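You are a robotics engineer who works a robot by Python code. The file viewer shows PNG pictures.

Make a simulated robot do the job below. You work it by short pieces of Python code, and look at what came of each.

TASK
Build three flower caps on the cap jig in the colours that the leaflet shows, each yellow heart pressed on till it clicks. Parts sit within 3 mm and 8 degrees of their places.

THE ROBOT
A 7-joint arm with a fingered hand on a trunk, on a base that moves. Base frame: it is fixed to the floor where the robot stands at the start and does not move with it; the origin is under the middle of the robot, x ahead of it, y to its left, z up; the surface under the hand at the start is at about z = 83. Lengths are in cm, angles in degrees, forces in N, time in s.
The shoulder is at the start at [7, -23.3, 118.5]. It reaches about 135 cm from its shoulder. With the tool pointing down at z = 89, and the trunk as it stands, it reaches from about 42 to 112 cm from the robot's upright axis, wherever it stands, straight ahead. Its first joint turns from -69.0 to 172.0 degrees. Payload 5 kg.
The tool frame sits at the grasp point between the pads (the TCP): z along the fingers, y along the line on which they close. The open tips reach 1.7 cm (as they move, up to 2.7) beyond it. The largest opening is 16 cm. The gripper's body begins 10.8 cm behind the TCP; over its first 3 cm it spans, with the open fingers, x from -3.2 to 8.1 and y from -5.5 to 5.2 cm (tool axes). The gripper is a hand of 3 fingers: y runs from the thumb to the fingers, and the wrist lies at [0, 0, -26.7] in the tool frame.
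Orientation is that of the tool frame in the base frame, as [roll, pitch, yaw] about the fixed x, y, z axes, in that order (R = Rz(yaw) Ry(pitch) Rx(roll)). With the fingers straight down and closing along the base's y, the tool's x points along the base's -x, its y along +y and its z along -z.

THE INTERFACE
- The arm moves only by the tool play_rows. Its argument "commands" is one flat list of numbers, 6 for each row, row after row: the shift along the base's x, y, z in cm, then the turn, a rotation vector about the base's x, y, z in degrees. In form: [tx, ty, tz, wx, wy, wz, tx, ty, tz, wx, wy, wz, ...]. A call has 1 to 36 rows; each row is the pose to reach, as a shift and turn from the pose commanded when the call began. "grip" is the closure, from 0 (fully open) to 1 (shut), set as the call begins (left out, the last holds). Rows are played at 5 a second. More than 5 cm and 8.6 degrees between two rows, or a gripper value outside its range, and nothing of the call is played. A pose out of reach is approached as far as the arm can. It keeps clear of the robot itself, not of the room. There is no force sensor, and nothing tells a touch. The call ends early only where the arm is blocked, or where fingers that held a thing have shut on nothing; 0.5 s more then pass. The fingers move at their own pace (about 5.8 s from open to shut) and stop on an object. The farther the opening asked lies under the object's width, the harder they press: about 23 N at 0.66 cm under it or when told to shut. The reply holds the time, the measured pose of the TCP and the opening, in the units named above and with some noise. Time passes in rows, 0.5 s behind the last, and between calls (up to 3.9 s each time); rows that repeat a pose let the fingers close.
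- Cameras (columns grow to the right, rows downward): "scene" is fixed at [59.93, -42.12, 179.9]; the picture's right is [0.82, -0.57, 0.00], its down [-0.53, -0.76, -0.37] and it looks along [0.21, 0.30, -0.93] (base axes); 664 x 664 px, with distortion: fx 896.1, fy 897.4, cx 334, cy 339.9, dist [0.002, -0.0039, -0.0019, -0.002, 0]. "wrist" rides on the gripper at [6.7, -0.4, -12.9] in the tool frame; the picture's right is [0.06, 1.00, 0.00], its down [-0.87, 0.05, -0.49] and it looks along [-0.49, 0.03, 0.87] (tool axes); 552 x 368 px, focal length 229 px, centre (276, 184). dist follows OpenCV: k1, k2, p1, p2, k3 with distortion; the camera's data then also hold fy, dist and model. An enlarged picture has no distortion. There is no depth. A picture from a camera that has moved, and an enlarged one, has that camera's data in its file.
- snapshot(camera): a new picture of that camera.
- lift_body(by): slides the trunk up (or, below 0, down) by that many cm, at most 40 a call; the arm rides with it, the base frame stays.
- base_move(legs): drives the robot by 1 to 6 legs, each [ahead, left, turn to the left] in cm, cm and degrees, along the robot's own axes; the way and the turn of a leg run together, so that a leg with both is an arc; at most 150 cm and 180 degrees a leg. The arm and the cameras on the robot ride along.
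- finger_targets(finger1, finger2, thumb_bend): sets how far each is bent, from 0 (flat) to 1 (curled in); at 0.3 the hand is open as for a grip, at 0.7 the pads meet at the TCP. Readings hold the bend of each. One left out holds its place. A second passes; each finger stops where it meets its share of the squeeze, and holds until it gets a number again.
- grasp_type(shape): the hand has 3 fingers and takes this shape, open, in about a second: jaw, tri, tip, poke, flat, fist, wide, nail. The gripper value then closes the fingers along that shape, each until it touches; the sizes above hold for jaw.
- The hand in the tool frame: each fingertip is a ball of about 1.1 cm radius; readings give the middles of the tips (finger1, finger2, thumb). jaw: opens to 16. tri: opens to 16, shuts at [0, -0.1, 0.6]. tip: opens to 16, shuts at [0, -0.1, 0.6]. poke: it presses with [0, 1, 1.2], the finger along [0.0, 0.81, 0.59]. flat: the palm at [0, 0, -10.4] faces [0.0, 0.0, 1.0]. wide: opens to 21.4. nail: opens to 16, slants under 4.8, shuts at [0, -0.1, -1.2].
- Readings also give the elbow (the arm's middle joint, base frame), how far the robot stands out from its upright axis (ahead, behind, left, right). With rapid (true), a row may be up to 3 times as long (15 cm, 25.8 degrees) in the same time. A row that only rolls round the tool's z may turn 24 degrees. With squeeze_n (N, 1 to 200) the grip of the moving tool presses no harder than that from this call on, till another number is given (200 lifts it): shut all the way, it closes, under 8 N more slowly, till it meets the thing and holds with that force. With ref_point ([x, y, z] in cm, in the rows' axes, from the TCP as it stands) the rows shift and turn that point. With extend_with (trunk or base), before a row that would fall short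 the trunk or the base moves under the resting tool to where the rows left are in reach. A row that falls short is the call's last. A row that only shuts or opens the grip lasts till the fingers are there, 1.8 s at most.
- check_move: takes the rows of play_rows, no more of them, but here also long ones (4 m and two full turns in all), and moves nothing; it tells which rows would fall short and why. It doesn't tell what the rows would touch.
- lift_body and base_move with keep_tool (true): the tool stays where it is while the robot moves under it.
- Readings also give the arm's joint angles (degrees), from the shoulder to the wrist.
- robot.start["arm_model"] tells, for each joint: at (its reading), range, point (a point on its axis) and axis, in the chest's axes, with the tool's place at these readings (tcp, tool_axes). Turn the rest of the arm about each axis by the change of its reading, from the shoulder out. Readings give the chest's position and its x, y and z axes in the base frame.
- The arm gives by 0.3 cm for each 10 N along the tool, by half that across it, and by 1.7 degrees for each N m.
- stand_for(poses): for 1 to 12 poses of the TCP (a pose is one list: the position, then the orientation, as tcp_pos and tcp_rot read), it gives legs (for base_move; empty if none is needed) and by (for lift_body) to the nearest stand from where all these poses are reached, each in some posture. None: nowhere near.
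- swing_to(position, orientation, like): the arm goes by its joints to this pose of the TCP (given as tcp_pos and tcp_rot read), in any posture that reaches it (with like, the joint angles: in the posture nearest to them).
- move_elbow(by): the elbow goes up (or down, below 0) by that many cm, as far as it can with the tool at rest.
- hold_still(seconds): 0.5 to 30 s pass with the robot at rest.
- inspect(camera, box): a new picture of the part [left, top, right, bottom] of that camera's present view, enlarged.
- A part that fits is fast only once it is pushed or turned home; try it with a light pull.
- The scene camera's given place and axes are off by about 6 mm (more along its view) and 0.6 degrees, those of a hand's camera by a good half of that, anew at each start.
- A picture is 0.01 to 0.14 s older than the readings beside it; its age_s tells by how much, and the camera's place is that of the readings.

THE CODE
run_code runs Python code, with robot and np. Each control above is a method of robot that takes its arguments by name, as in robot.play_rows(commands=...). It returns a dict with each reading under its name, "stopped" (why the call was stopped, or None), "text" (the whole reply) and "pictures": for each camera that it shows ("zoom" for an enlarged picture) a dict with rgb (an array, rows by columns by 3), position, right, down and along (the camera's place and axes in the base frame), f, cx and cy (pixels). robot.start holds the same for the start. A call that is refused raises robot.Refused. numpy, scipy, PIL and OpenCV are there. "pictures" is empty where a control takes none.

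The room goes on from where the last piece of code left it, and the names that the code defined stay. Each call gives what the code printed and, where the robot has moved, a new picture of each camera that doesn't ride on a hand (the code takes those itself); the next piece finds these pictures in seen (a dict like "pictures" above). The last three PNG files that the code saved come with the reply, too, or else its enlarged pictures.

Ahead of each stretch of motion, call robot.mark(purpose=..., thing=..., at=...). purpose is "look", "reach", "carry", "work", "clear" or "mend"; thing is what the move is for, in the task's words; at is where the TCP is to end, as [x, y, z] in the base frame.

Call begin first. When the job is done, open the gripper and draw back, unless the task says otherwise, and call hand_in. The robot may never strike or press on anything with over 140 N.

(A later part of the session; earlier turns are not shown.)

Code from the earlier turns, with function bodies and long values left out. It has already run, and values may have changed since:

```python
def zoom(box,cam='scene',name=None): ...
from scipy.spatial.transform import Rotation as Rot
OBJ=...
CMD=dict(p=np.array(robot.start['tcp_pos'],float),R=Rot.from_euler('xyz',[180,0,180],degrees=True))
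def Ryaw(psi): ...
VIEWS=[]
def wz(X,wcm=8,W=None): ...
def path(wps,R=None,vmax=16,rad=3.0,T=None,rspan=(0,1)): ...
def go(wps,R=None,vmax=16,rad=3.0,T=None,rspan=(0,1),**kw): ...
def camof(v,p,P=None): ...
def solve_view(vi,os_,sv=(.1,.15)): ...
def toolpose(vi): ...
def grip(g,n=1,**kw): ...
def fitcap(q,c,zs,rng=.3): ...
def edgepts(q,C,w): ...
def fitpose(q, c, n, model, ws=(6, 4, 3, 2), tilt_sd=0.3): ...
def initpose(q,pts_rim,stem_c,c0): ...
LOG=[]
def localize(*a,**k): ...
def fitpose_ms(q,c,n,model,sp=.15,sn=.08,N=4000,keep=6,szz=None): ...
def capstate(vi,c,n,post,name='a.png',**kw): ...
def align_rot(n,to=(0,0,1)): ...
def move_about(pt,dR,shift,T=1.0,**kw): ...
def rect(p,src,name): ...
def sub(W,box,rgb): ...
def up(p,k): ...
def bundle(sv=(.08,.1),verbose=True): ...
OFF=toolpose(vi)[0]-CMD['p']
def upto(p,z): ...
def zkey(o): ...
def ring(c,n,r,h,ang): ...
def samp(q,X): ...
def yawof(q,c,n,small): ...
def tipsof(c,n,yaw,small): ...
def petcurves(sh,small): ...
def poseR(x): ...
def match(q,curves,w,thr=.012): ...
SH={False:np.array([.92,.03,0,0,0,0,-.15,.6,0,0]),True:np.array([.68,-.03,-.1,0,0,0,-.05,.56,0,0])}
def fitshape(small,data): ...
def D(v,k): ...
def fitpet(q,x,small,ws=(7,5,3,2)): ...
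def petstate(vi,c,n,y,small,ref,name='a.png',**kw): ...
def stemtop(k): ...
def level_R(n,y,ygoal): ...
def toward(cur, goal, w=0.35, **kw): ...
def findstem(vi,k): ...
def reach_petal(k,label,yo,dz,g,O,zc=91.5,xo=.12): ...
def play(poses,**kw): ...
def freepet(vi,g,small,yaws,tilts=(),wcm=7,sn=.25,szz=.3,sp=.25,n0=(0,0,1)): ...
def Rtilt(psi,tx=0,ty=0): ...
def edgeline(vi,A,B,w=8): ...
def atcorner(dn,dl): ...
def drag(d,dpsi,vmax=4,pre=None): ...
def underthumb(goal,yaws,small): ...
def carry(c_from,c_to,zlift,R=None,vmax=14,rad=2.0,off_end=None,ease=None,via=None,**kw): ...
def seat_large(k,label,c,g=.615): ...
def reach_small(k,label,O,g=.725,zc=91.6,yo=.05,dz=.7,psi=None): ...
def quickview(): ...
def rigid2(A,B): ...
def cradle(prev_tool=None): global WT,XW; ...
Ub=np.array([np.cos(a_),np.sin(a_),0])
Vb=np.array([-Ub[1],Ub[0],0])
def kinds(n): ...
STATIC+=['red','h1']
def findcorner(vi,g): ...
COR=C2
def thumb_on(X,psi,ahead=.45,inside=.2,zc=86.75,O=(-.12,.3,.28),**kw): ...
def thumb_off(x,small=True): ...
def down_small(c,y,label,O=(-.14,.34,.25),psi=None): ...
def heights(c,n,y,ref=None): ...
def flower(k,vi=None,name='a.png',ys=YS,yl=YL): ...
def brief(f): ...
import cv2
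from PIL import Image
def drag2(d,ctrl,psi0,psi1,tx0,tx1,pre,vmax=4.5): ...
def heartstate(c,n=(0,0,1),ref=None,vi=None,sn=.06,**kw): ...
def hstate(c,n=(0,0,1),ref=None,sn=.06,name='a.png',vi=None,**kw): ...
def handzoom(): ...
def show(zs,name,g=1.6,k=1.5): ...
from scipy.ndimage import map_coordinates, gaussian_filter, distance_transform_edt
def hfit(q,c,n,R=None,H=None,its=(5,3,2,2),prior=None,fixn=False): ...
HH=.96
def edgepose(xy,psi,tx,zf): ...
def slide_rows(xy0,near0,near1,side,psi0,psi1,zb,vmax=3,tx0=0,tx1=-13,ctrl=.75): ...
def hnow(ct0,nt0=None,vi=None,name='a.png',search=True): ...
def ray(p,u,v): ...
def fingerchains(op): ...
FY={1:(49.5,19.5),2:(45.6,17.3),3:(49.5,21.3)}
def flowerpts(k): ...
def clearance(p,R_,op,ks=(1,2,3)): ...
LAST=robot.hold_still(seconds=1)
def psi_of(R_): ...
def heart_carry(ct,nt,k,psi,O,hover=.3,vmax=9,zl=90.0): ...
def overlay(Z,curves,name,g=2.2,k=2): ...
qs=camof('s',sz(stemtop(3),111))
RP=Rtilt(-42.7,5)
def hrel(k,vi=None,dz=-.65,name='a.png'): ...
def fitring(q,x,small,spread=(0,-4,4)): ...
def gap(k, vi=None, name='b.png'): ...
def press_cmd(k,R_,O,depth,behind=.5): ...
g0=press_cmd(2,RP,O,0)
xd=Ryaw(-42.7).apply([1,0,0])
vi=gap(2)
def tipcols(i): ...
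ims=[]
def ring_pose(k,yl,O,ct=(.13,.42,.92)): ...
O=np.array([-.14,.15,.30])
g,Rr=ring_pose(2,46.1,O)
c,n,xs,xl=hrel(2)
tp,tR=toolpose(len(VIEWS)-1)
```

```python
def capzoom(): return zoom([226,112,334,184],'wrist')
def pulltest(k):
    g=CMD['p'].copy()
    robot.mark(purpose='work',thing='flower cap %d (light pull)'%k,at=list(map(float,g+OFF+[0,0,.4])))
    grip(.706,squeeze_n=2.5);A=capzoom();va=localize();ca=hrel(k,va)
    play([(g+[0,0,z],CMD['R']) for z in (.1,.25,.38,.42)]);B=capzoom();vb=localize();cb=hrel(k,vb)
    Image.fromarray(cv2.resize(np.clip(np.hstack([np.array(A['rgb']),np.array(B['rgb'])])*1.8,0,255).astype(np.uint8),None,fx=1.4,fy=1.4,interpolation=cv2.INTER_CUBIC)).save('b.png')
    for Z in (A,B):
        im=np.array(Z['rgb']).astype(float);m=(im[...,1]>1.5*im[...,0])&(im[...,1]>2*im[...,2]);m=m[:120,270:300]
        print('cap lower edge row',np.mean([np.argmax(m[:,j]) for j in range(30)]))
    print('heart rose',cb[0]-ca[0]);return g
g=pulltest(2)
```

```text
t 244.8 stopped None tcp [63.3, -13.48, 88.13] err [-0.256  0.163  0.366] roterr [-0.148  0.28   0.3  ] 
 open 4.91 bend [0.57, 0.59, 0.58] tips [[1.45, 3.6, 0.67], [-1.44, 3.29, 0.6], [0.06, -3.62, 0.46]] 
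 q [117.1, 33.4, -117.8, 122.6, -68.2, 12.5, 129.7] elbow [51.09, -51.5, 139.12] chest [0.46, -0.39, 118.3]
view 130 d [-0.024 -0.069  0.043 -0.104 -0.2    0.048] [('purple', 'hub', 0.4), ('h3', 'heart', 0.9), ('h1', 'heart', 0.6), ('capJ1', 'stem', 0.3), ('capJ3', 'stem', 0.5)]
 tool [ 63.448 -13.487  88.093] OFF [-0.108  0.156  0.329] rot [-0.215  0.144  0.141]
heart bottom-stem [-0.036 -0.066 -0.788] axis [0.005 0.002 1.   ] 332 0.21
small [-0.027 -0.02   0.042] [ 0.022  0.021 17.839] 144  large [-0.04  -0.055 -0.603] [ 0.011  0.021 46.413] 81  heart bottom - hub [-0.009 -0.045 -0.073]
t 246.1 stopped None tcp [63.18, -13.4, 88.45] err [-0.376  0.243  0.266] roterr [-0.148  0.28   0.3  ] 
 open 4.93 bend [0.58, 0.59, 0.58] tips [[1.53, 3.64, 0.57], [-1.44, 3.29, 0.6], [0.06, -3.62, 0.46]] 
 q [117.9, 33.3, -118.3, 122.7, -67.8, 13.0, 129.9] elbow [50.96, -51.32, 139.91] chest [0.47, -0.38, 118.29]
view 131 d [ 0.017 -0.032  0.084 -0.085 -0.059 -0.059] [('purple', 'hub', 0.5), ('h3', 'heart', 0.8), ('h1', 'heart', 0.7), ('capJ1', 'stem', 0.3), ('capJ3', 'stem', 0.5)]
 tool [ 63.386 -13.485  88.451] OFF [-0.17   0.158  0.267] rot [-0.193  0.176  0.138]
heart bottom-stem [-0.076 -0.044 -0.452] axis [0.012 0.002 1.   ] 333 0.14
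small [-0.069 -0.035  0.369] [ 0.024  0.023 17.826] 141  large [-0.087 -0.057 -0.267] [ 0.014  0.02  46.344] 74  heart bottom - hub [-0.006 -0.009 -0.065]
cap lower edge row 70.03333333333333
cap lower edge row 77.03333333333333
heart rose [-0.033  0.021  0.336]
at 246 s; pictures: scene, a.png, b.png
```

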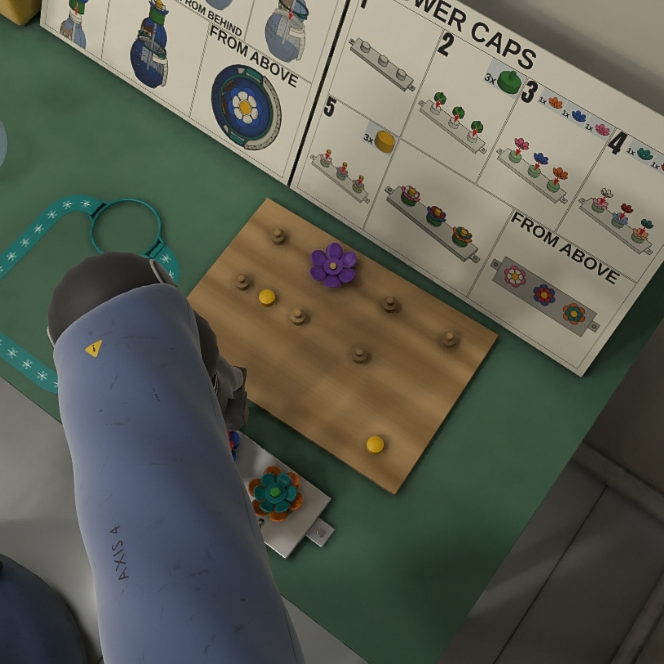

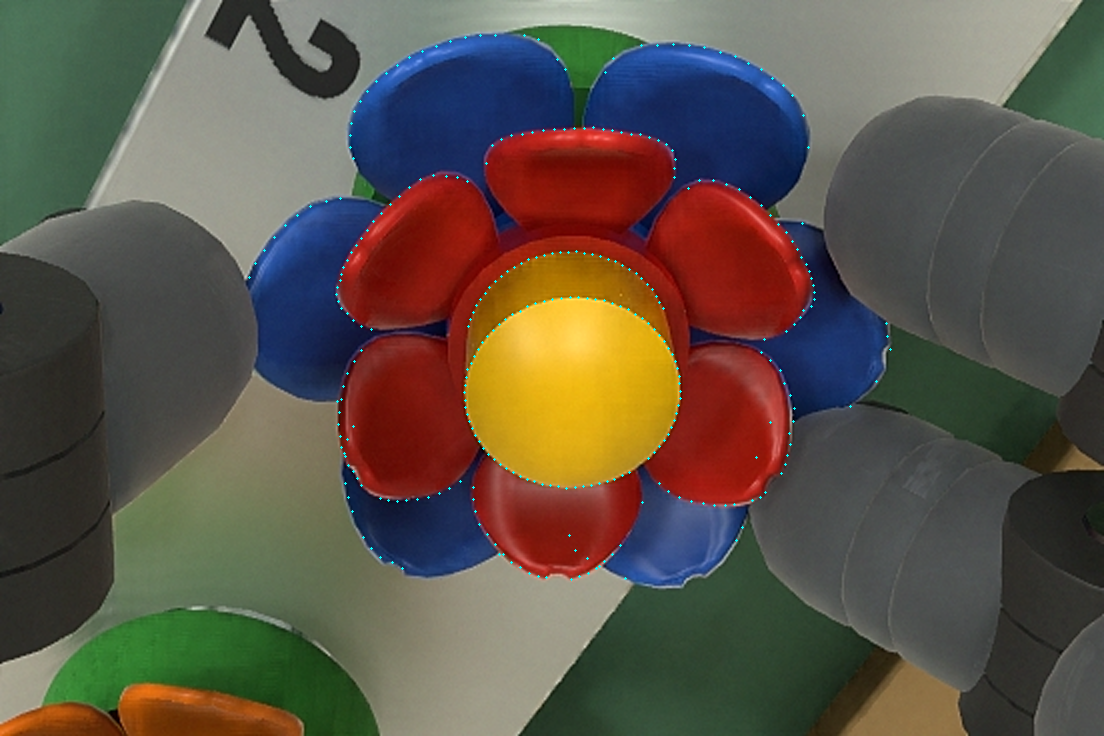

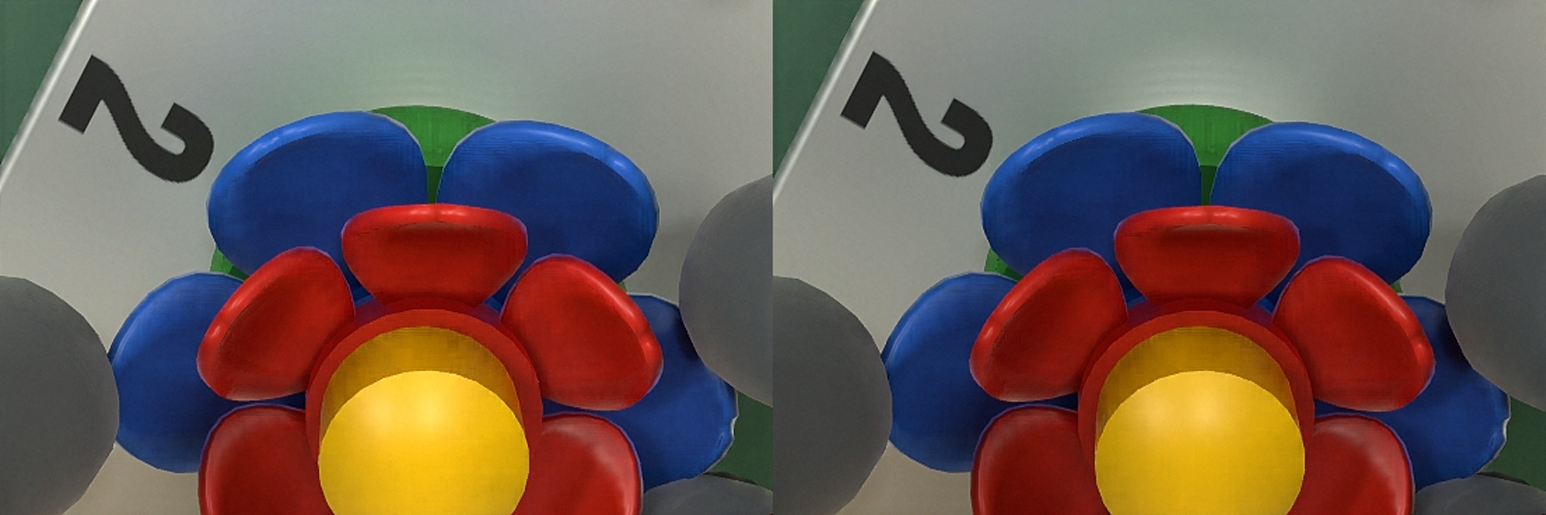

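```python
robot.mark(purpose='clear',thing='flower cap 2',at=list(map(float,g+OFF)))
play([(g+[0.02,0,z],CMD['R']) for z in (.28,.1,0)])
grip(.62)
c,n,xs,xl=hrel(2)
OBJ['capJ2'][:2]=c[:2]
vi=len(VIEWS)-1
Z=camof(vi,wz(stemtop(3)-[0,0,1],8));hub=OBJ['capJ3']+[0,0,.98]
for y0 in (58,63,68):
    xl3,E=fitring(Z,np.r_[hub-[0,0,.6],0,0,y0],False);print('wrist',xl3[:3]-hub,xl3[3:],len(E))
    xl3,E=fitring(qs,np.r_[hub-[0,0,.6],0,0,y0],False);print('scene',xl3[:3]-hub,xl3[3:],len(E))
```

```text
t 247.2 stopped None tcp [63.33, -13.43, 88.19] err [-0.246  0.213  0.426] roterr [-0.148  0.28   0.3  ] 
 open 4.93 bend [0.58, 0.59, 0.58] tips [[1.53, 3.64, 0.57], [-1.44, 3.29, 0.6], [0.06, -3.62, 0.46]] 
 q [117.6, 33.3, -118.4, 122.6, -67.7, 12.7, 129.7] elbow [50.95, -51.35, 139.3] chest [0.46, -0.39, 118.29]
t 248.3 stopped None tcp [63.43, -13.36, 88.1] err [-0.146  0.283  0.336] roterr [-0.148  0.28   0.3  ] 
 open 6.03 bend [0.55, 0.55, 0.55] tips [[1.59, 4.05, 0.6], [-1.49, 3.97, 0.59], [-0.07, -4.26, 0.51]] 
 q [117.5, 33.3, -118.4, 122.7, -67.7, 12.6, 129.8] elbow [50.95, -51.35, 139.3] chest [0.46, -0.39, 118.29]
view 132 d [ 0.091  0.046  0.049 -0.084 -0.191  0.041] [('purple', 'hub', 0.5), ('h3', 'heart', 0.9), ('h1', 'heart', 0.6), ('capJ1', 'stem', 0.3), ('capJ3', 'stem', 0.5)]
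 tool [ 63.41  -13.506  88.093] OFF [-0.166  0.137  0.33 ] rot [-0.218  0.147  0.142]
heart bottom-stem [-0.078 -0.055 -0.795] axis [0.003 0.    1.   ] 332 0.18
small [-0.081 -0.07   0.003] [ 0.001  0.006 18.054] 144  large [-0.095 -0.078 -0.588] [-0.005 -0.003 46.564] 88  heart bottom - hub [ 0.003  0.015 -0.04 ]
wrist [ 0.013 -0.08  -0.577] [-0.004  0.014 65.446] 120
scene [ 0.016  0.176 -1.325] [ 0.002 -0.004 66.158] 140
wrist [ 0.012 -0.078 -0.576] [-0.003  0.014 65.48 ] 118
scene [ 0.016  0.177 -1.331] [ 0.002 -0.005 66.169] 141
wrist [ 0.014 -0.081 -0.578] [-0.004  0.015 65.453] 118
scene [ 0.017  0.177 -1.334] [ 0.001 -0.004 66.157] 141
at 248 s; pictures: scene, a.png
```

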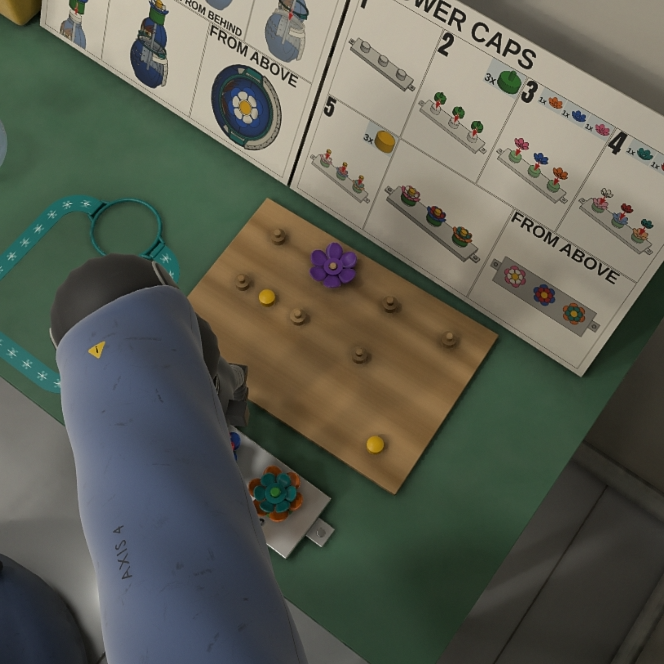

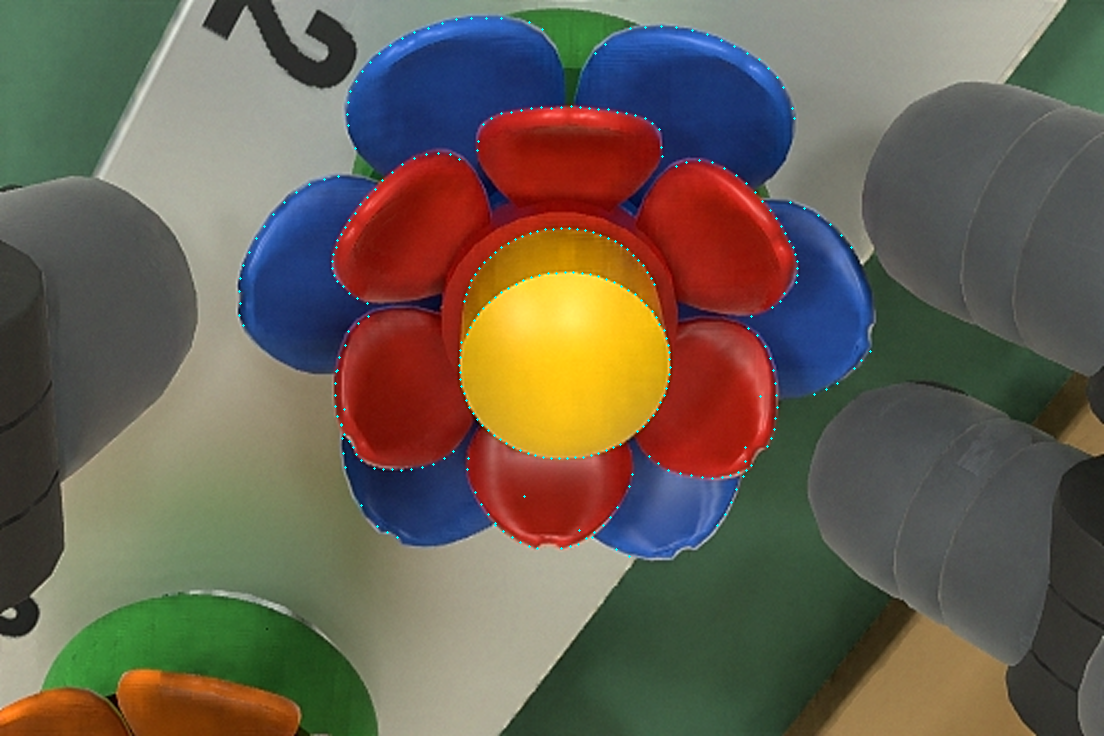

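```python
FY[2]=(46.5,18.0);FY[3]=(65.6,25.0)
O=np.array([-.16,.18,.29])
g,Rr=ring_pose(3,65.6,O,ct=(.10,.32,.90))
robot.mark(purpose='mend',thing='orange large petals',at=list(map(float,g+O)))
P=path([upto(CMD['p'],90.9),upto(g,90.9),g],Rr,vmax=10,rad=1.0,rspan=(.2,.8))
cl=np.array([clearance(p+O,R_,6.0) for p,R_ in P]);print(cl.min(1))
assert cl[2:].min()>0
play(P)
def rings(k,vi=None,name='a.png',spread=(0,-4,4)):
    if vi is None: vi=localize()
    hub=OBJ['capJ%d'%k]+[0,0,.98];Z=camof(vi,wz(hub,7))
    xs,Es=fitring(Z,np.r_[hub,0,0,FY[k][1]],True,spread);xl,El=fitring(Z,np.r_[hub-[0,0,.6],0,0,FY[k][0]],False,spread)
    tp,tR=toolpose(vi)
    print('small',xs[:3]-hub,xs[3:],len(Es),' large',xl[:3]-hub,xl[3:],len(El),'large in tool',tR.inv().apply(xl[:3]-tp),'psi',psi_of(tR))
    overlay(Z,[],name,1.7);im=np.array(Image.open(name))
    for u,v in np.vstack([Es,El]): cv2.circle(im,(int(u*2+1),int(v*2+1)),1,(255,255,255),-1)
    Image.fromarray(im).save(name);return xs,xl
xs,xl=rings(3)
```

```text
[0.16 0.62 1.53 1.73 1.42 1.57 1.86 1.53 0.63 0.17 0.11]
t 251.0 stopped None tcp [66.32, -21.25, 88.13] err [-0.056  0.322  0.346] roterr [-0.223 -0.008 -0.1  ] 
 open 6.05 bend [0.55, 0.55, 0.55] tips [[1.47, 4.11, 0.63], [-1.49, 3.97, 0.59], [-0.07, -4.26, 0.51]] 
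 q [119.4, 39.7, -122.5, 119.9, -68.5, 12.8, 100.7] elbow [47.46, -56.83, 138.79] chest [0.5, -0.46, 118.34]
view 133 d [-0.002  0.103 -0.036  0.139 -0.288  0.129] [('purple', 'hub', 0.6), ('h3', 'heart', 1.1), ('ped_teal', 'ped', 0.5), ('capJ3', 'stem', 0.4)]
 tool [ 66.325 -21.392  88.169] OFF [-0.051  0.18   0.384] rot [-0.336  0.078 -0.232]
small [-0.077  0.021  0.071] [ 0.005 -0.001 24.935] 139  large [-0.028  0.004 -0.515] [-0.006 -0.    66.036] 129 large in tool [0.229 0.272 1.028] psi -24.632055264868193
at 251 s; pictures: scene, a.png
```

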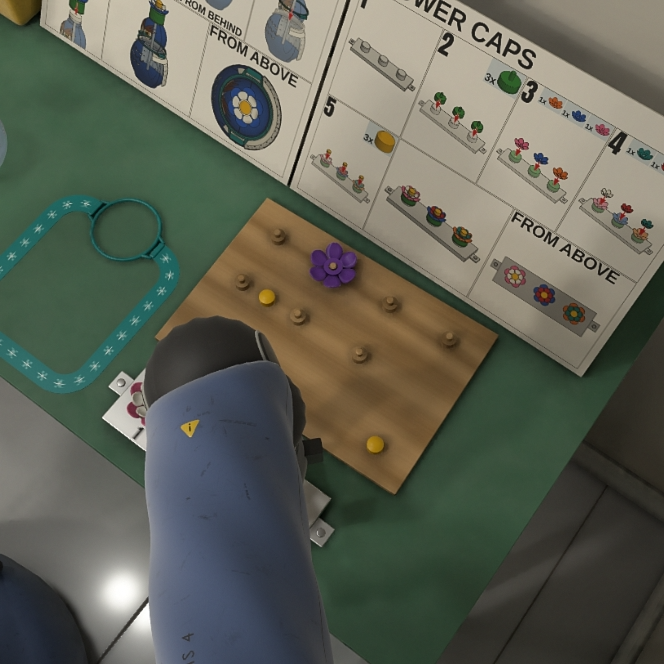

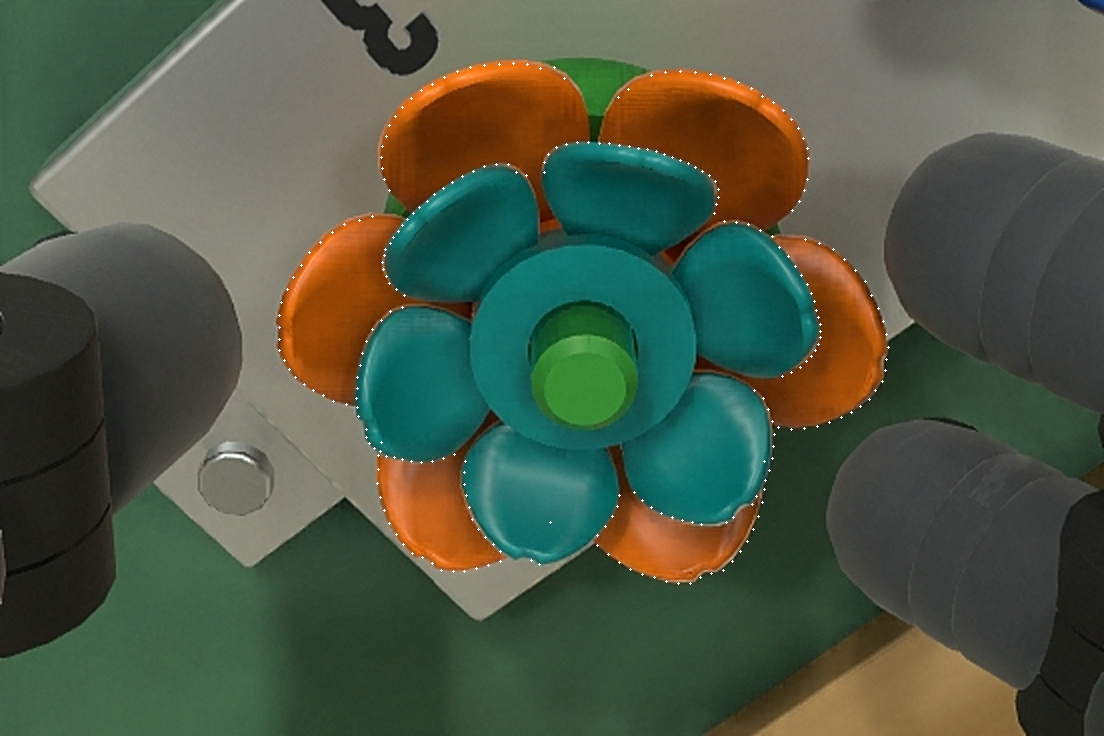

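```python
def turn_about(pt_tool,dpsi,N=6,shift=(0,0,0)):
    p0=CMD['p'].copy();R0_=CMD['R'];piv=p0+R0_.apply(pt_tool);t=np.arange(1,N+1)/N;P=[]
    for k in 3*t*t-2*t**3:
        Rk=Rot.from_euler('z',dpsi*k,degrees=True)*R0_;P.append((piv+np.array(shift)*k-Rk.apply(pt_tool),Rk))
    return P
robot.mark(purpose='mend',thing='orange large petals',at=list(map(float,CMD['p']+OFF)))
grip(.696,squeeze_n=2)
play(turn_about([.2,.28,1.0],-16.5,7))
FY[3]=(49.5,10)
xs,xl=rings(3,spread=(0,-5,5,10,15))
```

```text
t 252.1 stopped None tcp [66.31, -21.28, 88.1] err [-0.066  0.292  0.316] roterr [-0.223 -0.008 -0.1  ] 
 open 5.06 bend [0.57, 0.58, 0.57] tips [[1.53, 3.61, 0.6], [-1.48, 3.49, 0.61], [0.01, -3.64, 0.52]] 
 q [119.4, 39.7, -122.5, 119.9, -68.4, 12.8, 100.7] elbow [47.41, -56.95, 138.91] chest [0.5, -0.46, 118.34]
t 254.0 stopped None tcp [66.1, -21.36, 88.14] err [-0.177  0.217  0.356] roterr [ 0.066  0.076 -0.1  ] 
 open 4.73 bend [0.57, 0.58, 0.58] tips [[1.53, 3.61, 0.6], [-1.49, 3.48, 0.72], [0.01, -3.58, 0.54]] 
 q [118.9, 40.2, -121.5, 120.3, -69.1, 12.6, 117.3] elbow [47.38, -57.03, 138.39] chest [0.5, -0.38, 118.36]
view 134 d [ 0.165 -0.017  0.02   0.17  -0.323  0.138] [('h3', 'heart', 1.1), ('ped_pink', 'ped', 0.5), ('capJ3', 'stem', 0.5)]
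 tool [ 66.049 -21.358  88.203] OFF [-0.228  0.219  0.419] rot [-0.045  0.049 -0.301]
small [-0.082  0.048  0.099] [0.011 0.009 7.151] 138  large [-0.019 -0.011 -0.543] [-0.009  0.021 49.176] 117 large in tool [0.048 0.342 1.092] psi -41.20120055322963
at 254 s; pictures: scene, a.png
```

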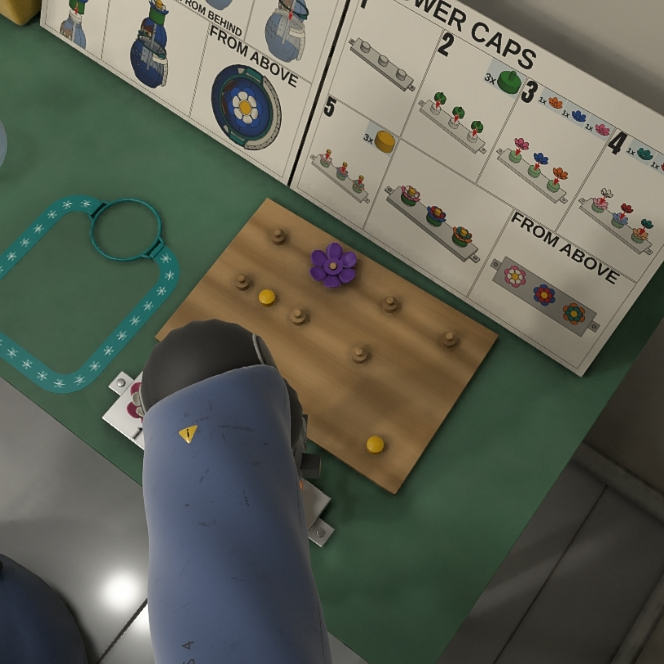

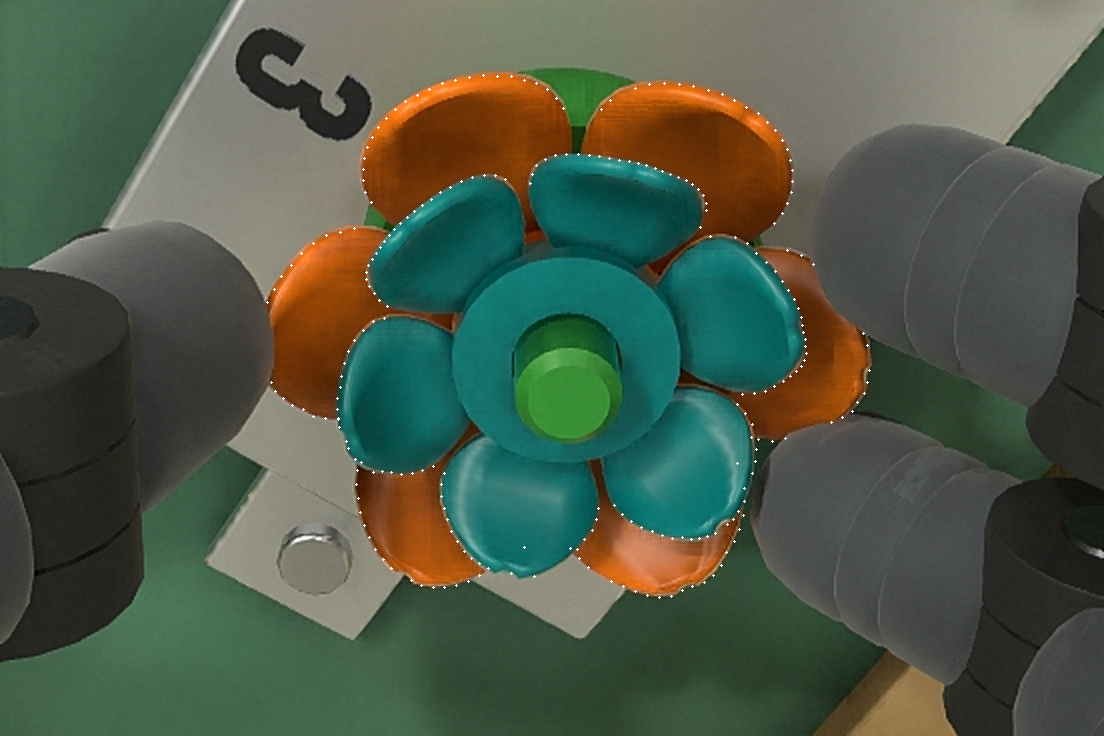

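```python
grip(.645)
xs,xl=rings(3);FY[3]=(xl[5],xs[5])
THN=np.array([0,LAST['fingertips'][2][1],.47]);hub=OBJ['capJ3']+[0,0,1.0]
def ballat(a,r,z): return np.r_[hub[:2]+r*np.array([np.cos(np.radians(a)),np.sin(np.radians(a))]),z]
Pp=Rot.from_euler('z',xs[5],degrees=True).apply(np.concatenate(petcurves(SH[True],True)))+hub
Po=Rot.from_euler('z',xl[5],degrees=True).apply(np.concatenate(petcurves(SH[False],False)))+hub-[0,0,.6]
a0=xs[5]+210
for r_,z_ in ((2.5,88.85),(2.6,88.8),(2.7,88.75),(2.8,88.7)):
    print(r_,z_,[round(np.linalg.norm(Pp-ballat(a0+da,r_,z_),axis=1).min()-1.2,2) for da in (0,2,4,6,8,12,16,20)],'orange',round(np.linalg.norm(Po-ballat(229,r_,z_),axis=1).min()-1.2,2))
```

```text
t 255.1 stopped None tcp [66.08, -21.36, 88.12] err [-0.197  0.217  0.336] roterr [-0.076  0.065  0.   ] 
 open 5.53 bend [0.56, 0.56, 0.56] tips [[1.44, 3.86, 0.63], [-1.53, 3.87, 0.64], [-0.01, -4.07, 0.58]] 
 q [118.9, 40.2, -121.5, 120.3, -69.1, 12.6, 117.3] elbow [47.38, -57.03, 138.39] chest [0.5, -0.37, 118.36]
 drop h3 heart 1.3
view 135 d [ 0.164 -0.074  0.157  0.036 -0.143  0.167] [('ped_pink', 'ped', 0.3), ('capJ3', 'stem', 0.3)]
 tool [ 66.081 -21.36   88.05 ] OFF [-0.197  0.217  0.265] rot [ 0.002 -0.13  -0.198]
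small [ 0.012 -0.046 -0.054] [ 0.003 -0.004 10.698] 135  large [ 0.049 -0.077 -0.632] [-0.011 -0.002 52.78 ] 132 large in tool [-0.021  0.315  1.028] psi -41.0977913577384
2.5 88.85 [np.float64(-0.0), np.float64(-0.04), np.float64(-0.09), np.float64(-0.13), np.float64(-0.17), np.float64(-0.25), np.float64(-0.31), np.float64(-0.36)] orange 0.23
2.6 88.8 [np.float64(-0.0), np.float64(-0.04), np.float64(-0.09), np.float64(-0.13), np.float64(-0.17), np.float64(-0.25), np.float64(-0.31), np.float64(-0.37)] orange 0.15
2.7 88.75 [np.float64(0.01), np.float64(-0.03), np.float64(-0.08), np.float64(-0.12), np.float64(-0.16), np.float64(-0.24), np.float64(-0.3), np.float64(-0.36)] orange 0.07
2.8 88.7 [np.float64(0.03), np.float64(-0.02), np.float64(-0.06), np.float64(-0.1), np.float64(-0.14), np.float64(-0.22), np.float64(-0.28), np.float64(-0.33)] orange 0.01
at 255 s; pictures: scene, a.png
```

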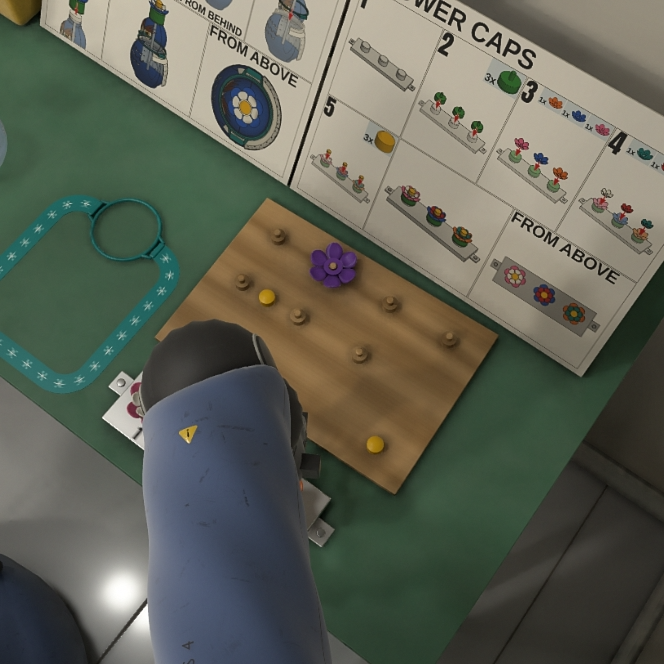

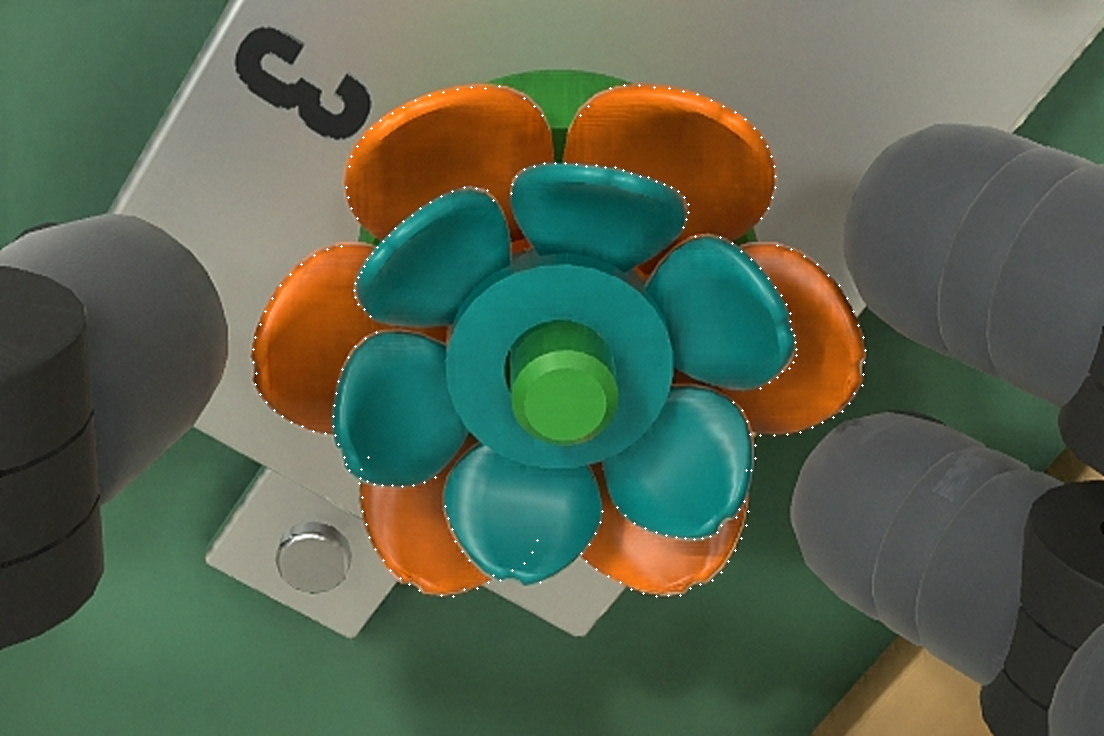

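```python
O=np.array([-.17,.2,.29]);Rr=CMD['R']
def cmdball(a,r,z): return ballat(a,r,z)-Rr.apply(THN)-O
p0=CMD['p'].copy();zc=88.85
P=[(p0+[0,0,.3],Rr),(p0+[0,0,.85],Rr),(cmdball(226,4.1,zc+.05),Rr),(cmdball(223,3.5,zc+.05),Rr),(cmdball(221.5,2.95,zc+.02),Rr),(cmdball(224,2.72,zc),Rr),(cmdball(228.5,2.68,zc),Rr),(cmdball(232.5,2.68,zc),Rr),(cmdball(234.5,2.68,zc),Rr)]
robot.mark(purpose='mend',thing='teal small petals',at=list(map(float,P[-1][0]+O)))
play(P)
FY[3]=(52.8,18)
xs,xl=rings(3,spread=(0,-4,4,8));tp,tR=toolpose(len(VIEWS)-1);b=tp+tR.apply(THN)-hub;print('thumb',np.degrees(np.arctan2(b[1],b[0]))%360,np.hypot(*b[:2]),b[2]+hub[2])
```

```text
t 257.1 stopped None tcp [67.38, -20.18, 89.44] err [-0.156  0.185  0.41 ] roterr [-0.076  0.065  0.   ] 
 open 5.57 bend [0.56, 0.56, 0.56] tips [[1.44, 3.86, 0.63], [-1.53, 3.87, 0.64], [-0.09, -4.01, 0.56]] 
 q [119.4, 38.5, -120.9, 118.4, -69.3, 14.2, 117.2] elbow [48.03, -55.57, 139.14] chest [0.37, -0.4, 118.35]
view 136 d [ 0.241 -0.018 -0.262 -0.048 -0.597  0.099] [('h3', 'heart', 0.8), ('ped_teal', 'ped', 0.5), ('capJ3', 'stem', 0.5)]
 tool [ 67.411 -20.032  89.503] OFF [-0.124  0.332  0.473] rot [-0.403  0.165 -0.395]
small [0.01  0.013 0.067] [ 0.002  0.003 17.603] 118  large [-0.028 -0.05  -0.504] [-0.009  0.001 52.936] 108 large in tool [ 0.183 -1.572  2.364] psi -41.2954056080774
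thumb 232.99382251655857 2.5472182055467005 89.0626975679872
at 257 s; pictures: scene, a.png
```

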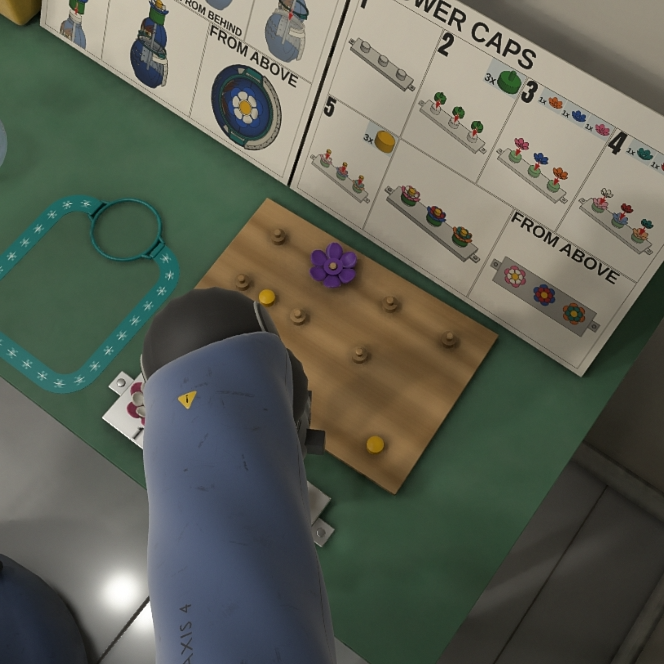

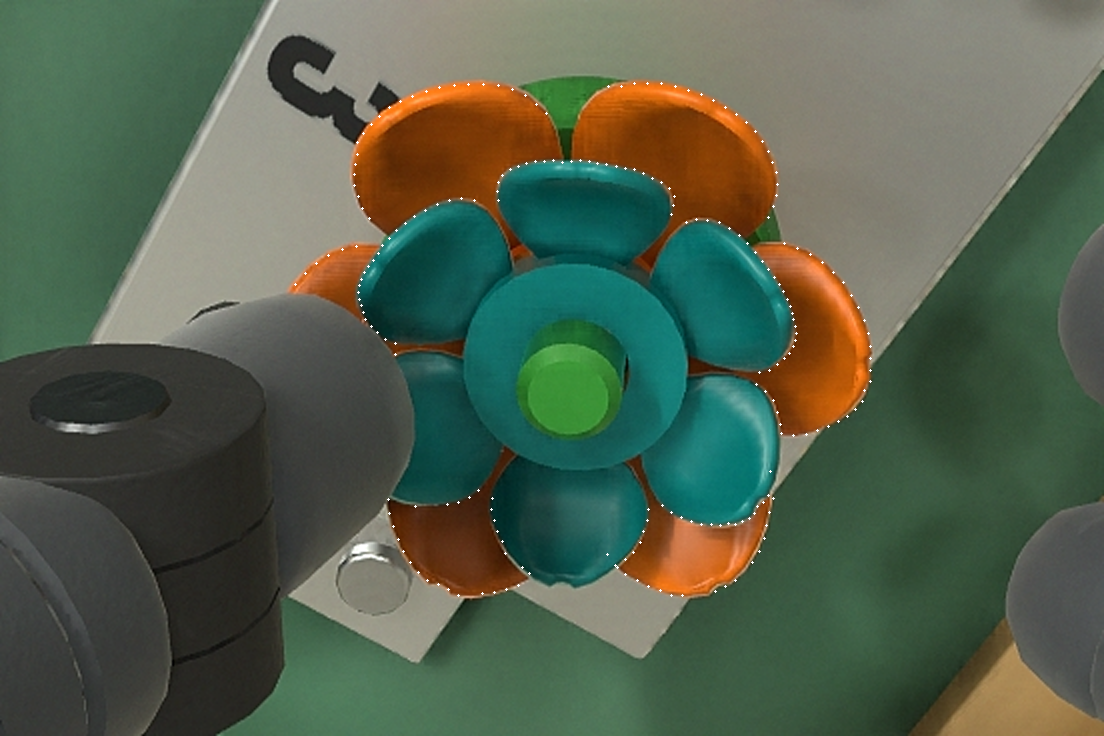

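```python
p0=CMD['p'].copy();xd=Rr.apply([1,0,0])
play([(p0-xd*a+[0,0,z],Rr) for a,z in ((.07,0),(.14,0),(.14,.1),(.12,.6),(.12,1.3))])
PREF=np.array([.05,.44,.54])
X=OBJ['h3'].copy();RG3=Rtilt(-42,0)
O=np.array([-.1,.19,.3]);E=np.r_[X[:2],86.9]-RG3.apply([.06,.3,0])-O
robot.mark(purpose='reach',thing='yellow heart',at=list(map(float,upto(E+O,85.7))))
p0=CMD['p'].copy()
P=path([upto(p0+(E-p0)*.12,91.0),upto(p0+(E-p0)*.55,91.0),E+[0,0,1.3],E],RG3,vmax=11,rad=1.5,rspan=(.15,.85))
print(len(P),[clearance(p+O,R_,max(2,5.5-.55*(i+2))).min() for i,(p,R_) in enumerate(P)],[clearance(p+O,R_,5.5).min() for p,R_ in P])
play(P,grip=.875,squeeze_n=10)
FY[3]=(52.8,20.5)
vi=localize();xs,xl=rings(3,vi,'b.png')
tp,tR=toolpose(vi);c,n,ct,nt=hnow(tR.inv().apply(X-tp),vi=vi)
```

```text
t 258.6 stopped None tcp [67.44, -20.21, 90.46] err [-0.186  0.233  0.13 ] roterr [-0.076  0.065  0.   ] 
 open 5.57 bend [0.56, 0.56, 0.56] tips [[1.44, 3.86, 0.63], [-1.53, 3.87, 0.64], [-0.09, -4.01, 0.56]] 
 q [120.1, 38.7, -120.4, 118.2, -70.1, 15.1, 116.9] elbow [47.7, -55.98, 140.04] chest [0.36, -0.39, 118.35]
9 [np.float64(1.12), np.float64(1.59), np.float64(1.75), np.float64(2.83), np.float64(3.81), np.float64(5.04), np.float64(6.09), np.float64(6.29), np.float64(6.2)] [np.float64(1.13), np.float64(1.55), np.float64(1.84), np.float64(2.68), np.float64(3.61), np.float64(4.61), np.float64(5.73), np.float64(6.03), np.float64(5.97)]
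t 260.7 stopped None tcp [78.23, -22.41, 86.91] err [-0.132  0.168  0.31 ] roterr [-0.089  0.349  0.101] 
 open 1.98 bend [0.65, 0.65, 0.65] tips [[1.51, 1.99, 0.55], [-1.46, 2.12, 0.74], [-0.05, -2.08, 0.51]] 
 q [115.6, 34.6, -123.5, 102.1, -68.1, 16.4, 106.4] elbow [50.94, -52.4, 137.2] chest [0.56, -0.4, 118.38]
view 137 d [-0.027  0.116  0.063 -0.035 -0.035  0.012] [('h3', 'heart', 0.3), ('ped_pink', 'ped', 0.3), ('ped_white', 'ped', 0.3)]
 tool [ 78.399 -22.514  86.888] OFF [0.036 0.064 0.288] rot [-0.089  0.123  0.046]
Traceback (most recent call last):
  File "code163", line 12, in <module>
    vi=localize();xs,xl=rings(3,vi,'b.png')
                        ~~~~~^^^^^^^^^^^^^^
  File "code159", line 11, in rings
    hub=OBJ['capJ%d'%k]+[0,0,.98];Z=camof(vi,wz(hub,7))
                                    ~~~~~^^^^^^^^^^^^^^
  File "code10", line 13, in camof
    return corr(p,P['wrist']+P.get(('v',v),0),P['fw'][0])
  File "code10", line 5, in corr
    Rc=np.array([p['right'],p['down'],p['along']]).T
                 ~^^^^^^^^^
TypeError: 'NoneType' object is not subscriptable
at 261 s; pictures: scene, 2046_zoom.png, 2047_zoom.png, 2048_zoom.png
```

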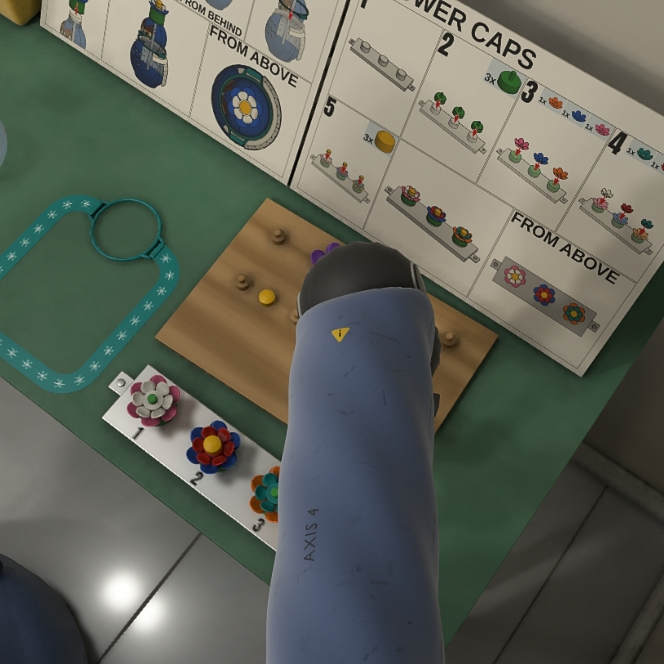

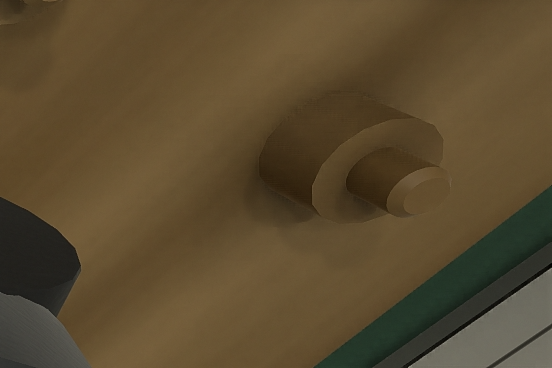

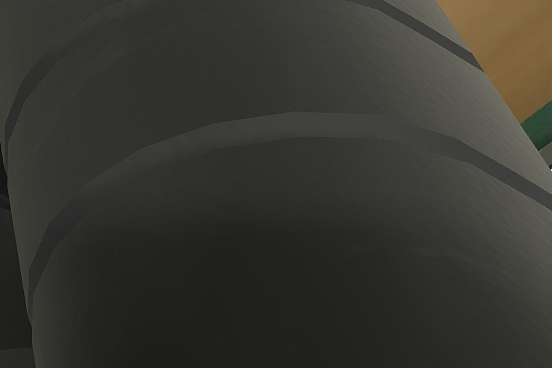

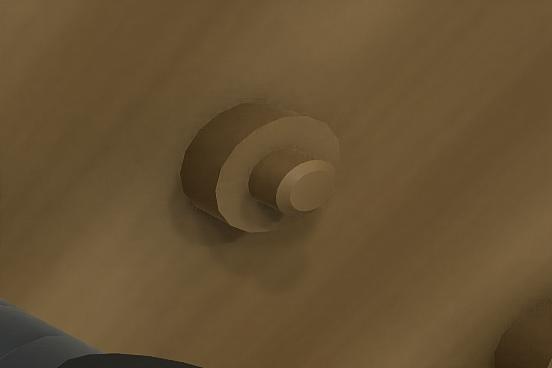

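```python
tp,tR=toolpose(vi);c,n,ct,nt=hnow(tR.inv().apply(X-tp),vi=vi)
def edgecheck(vi,c,name='b.png'):
    l=-(c-COR)@Vb;nr=(c-COR)@Ub
    q=camof(vi,wz(c-nr*Ub+2.5*Vb-[0,0,1],8))
    overlay(q,[(np.array([COR+[0,0,c[2]-HH]-t*Vb for t in np.arange(l-7,l+3,.4)]),(255,0,255))],name,1.7)
edgecheck(vi,c)
print('board CMD z',CMD['p'][2]-ct[2]-HH)
```

```text
heart top [ 78.452 -22.154  84.748] axis [-0.001 -0.     1.   ] 332 0.28 | in tool [0.2   0.309 2.139] [ 0.001 -0.003 -1.   ] near 3.31
 h [1.535 1.531 1.697] radial [2.128 2.489 2.392] bottom [ 78.453 -22.154  83.788]
board CMD z 83.50076413188997
at 261 s; pictures: a.png, b.png
```

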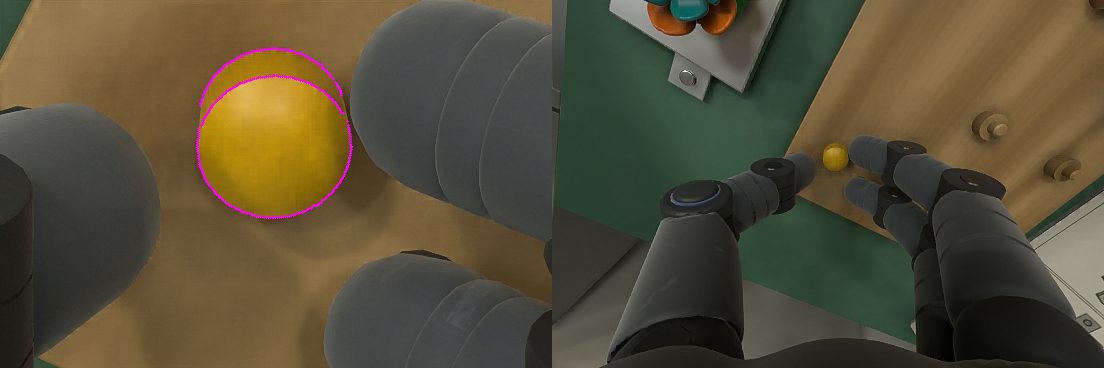

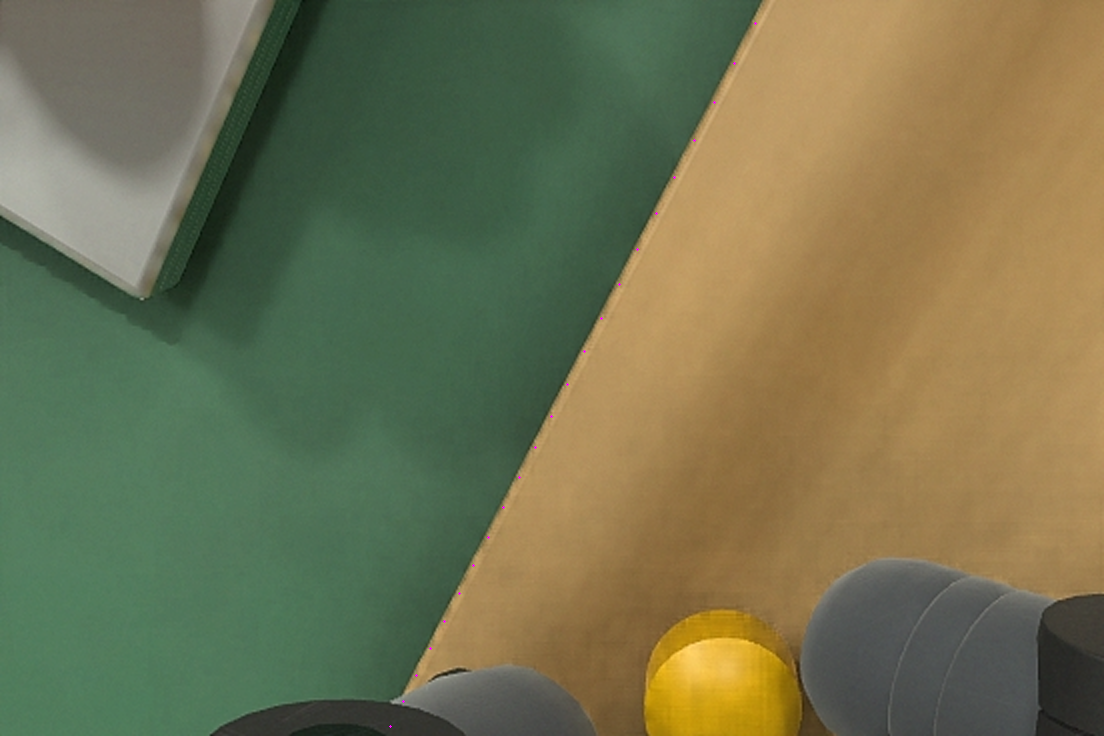

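```python
def slide_rows(xy0,near0,near1,side,psi0,psi1,zb,vmax=3,tx1=-5.5,ctrl=.5,zend=1.18):
    d=(near1-near0)*Ub+side*Vb;ct=.5*(near1-near0)*Ub+ctrl*side*Vb
    N=max(6,int(np.ceil(1.5*np.linalg.norm(d)/vmax*5)));t=np.arange(1,N+1)/N;P=[]
    for k in 3*t*t-2*t**3:
        dd=2*k*(1-k)*ct+k*k*d;nr=near0+dd@Ub;u=np.clip((near1+1.15-nr)/1.15,0,1)
        P.append(edgepose(xy0+dd,psi0+(psi1-psi0)*k,tx1*u,zb+1.33+(zend-1.33)*u))
    return P
ZB=83.51
hc=CMD['p']+CMD['R'].apply(ct)+np.array([.04,-.04,0])      # heart, in commanded coordinates
xy0=hc+Ryaw(-42).apply([0,.13,0])
P0=edgepose(xy0,-42,0,ZB+1.33)
P=[(CMD['p']+(P0[0]-CMD['p'])*[min(1,2*k),min(1,2*k),k],CMD['R']) for k in (.15,.5,.82,.97)]+slide_rows(xy0,3.43,.85,-.3,-42,-42,ZB,vmax=3)
print(min(clearance(p+O,R_,2).min() for p,R_ in P))
STATIC.remove('h3')
robot.mark(purpose='reach',thing='yellow heart',at=list(map(float,P[-1][0]+O)))
play(P)
c,n,ct,nt=hnow([.06,.7,.7])
```

```text
4.7
t 263.2 stopped None tcp [75.7, -23.56, 85.56] err [-0.274  0.234  0.397] roterr [-0.267 -0.297  0.1  ] 
 open 1.98 bend [0.65, 0.65, 0.65] tips [[1.51, 1.99, 0.55], [-1.46, 2.12, 0.74], [-0.05, -2.08, 0.51]] 
 q [115.6, 40.8, -123.4, 109.0, -63.6, 10.7, 108.0] elbow [48.05, -57.58, 135.73] chest [0.52, -0.42, 118.38]
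view 138 d [-0.038  0.123  0.118 -0.014 -0.082 -0.016] [('ped_pink', 'ped', 0.3), ('ped_white', 'ped', 0.3)]
 tool [ 75.927 -23.69   85.6  ] OFF [-0.047  0.104  0.437] rot [-0.282 -0.273  0.094]
heart top [ 76.522 -22.971  84.818] axis [-0.001  0.     1.   ] 261 0.2 | in tool [0.043 0.853 0.867] [-0.006  0.095 -0.995] near 1.22
 h [0.365 0.395 0.138] radial [1.831 1.975 2.96 ] bottom [ 76.523 -22.972  83.858]
at 263 s; pictures: scene, a.png
```

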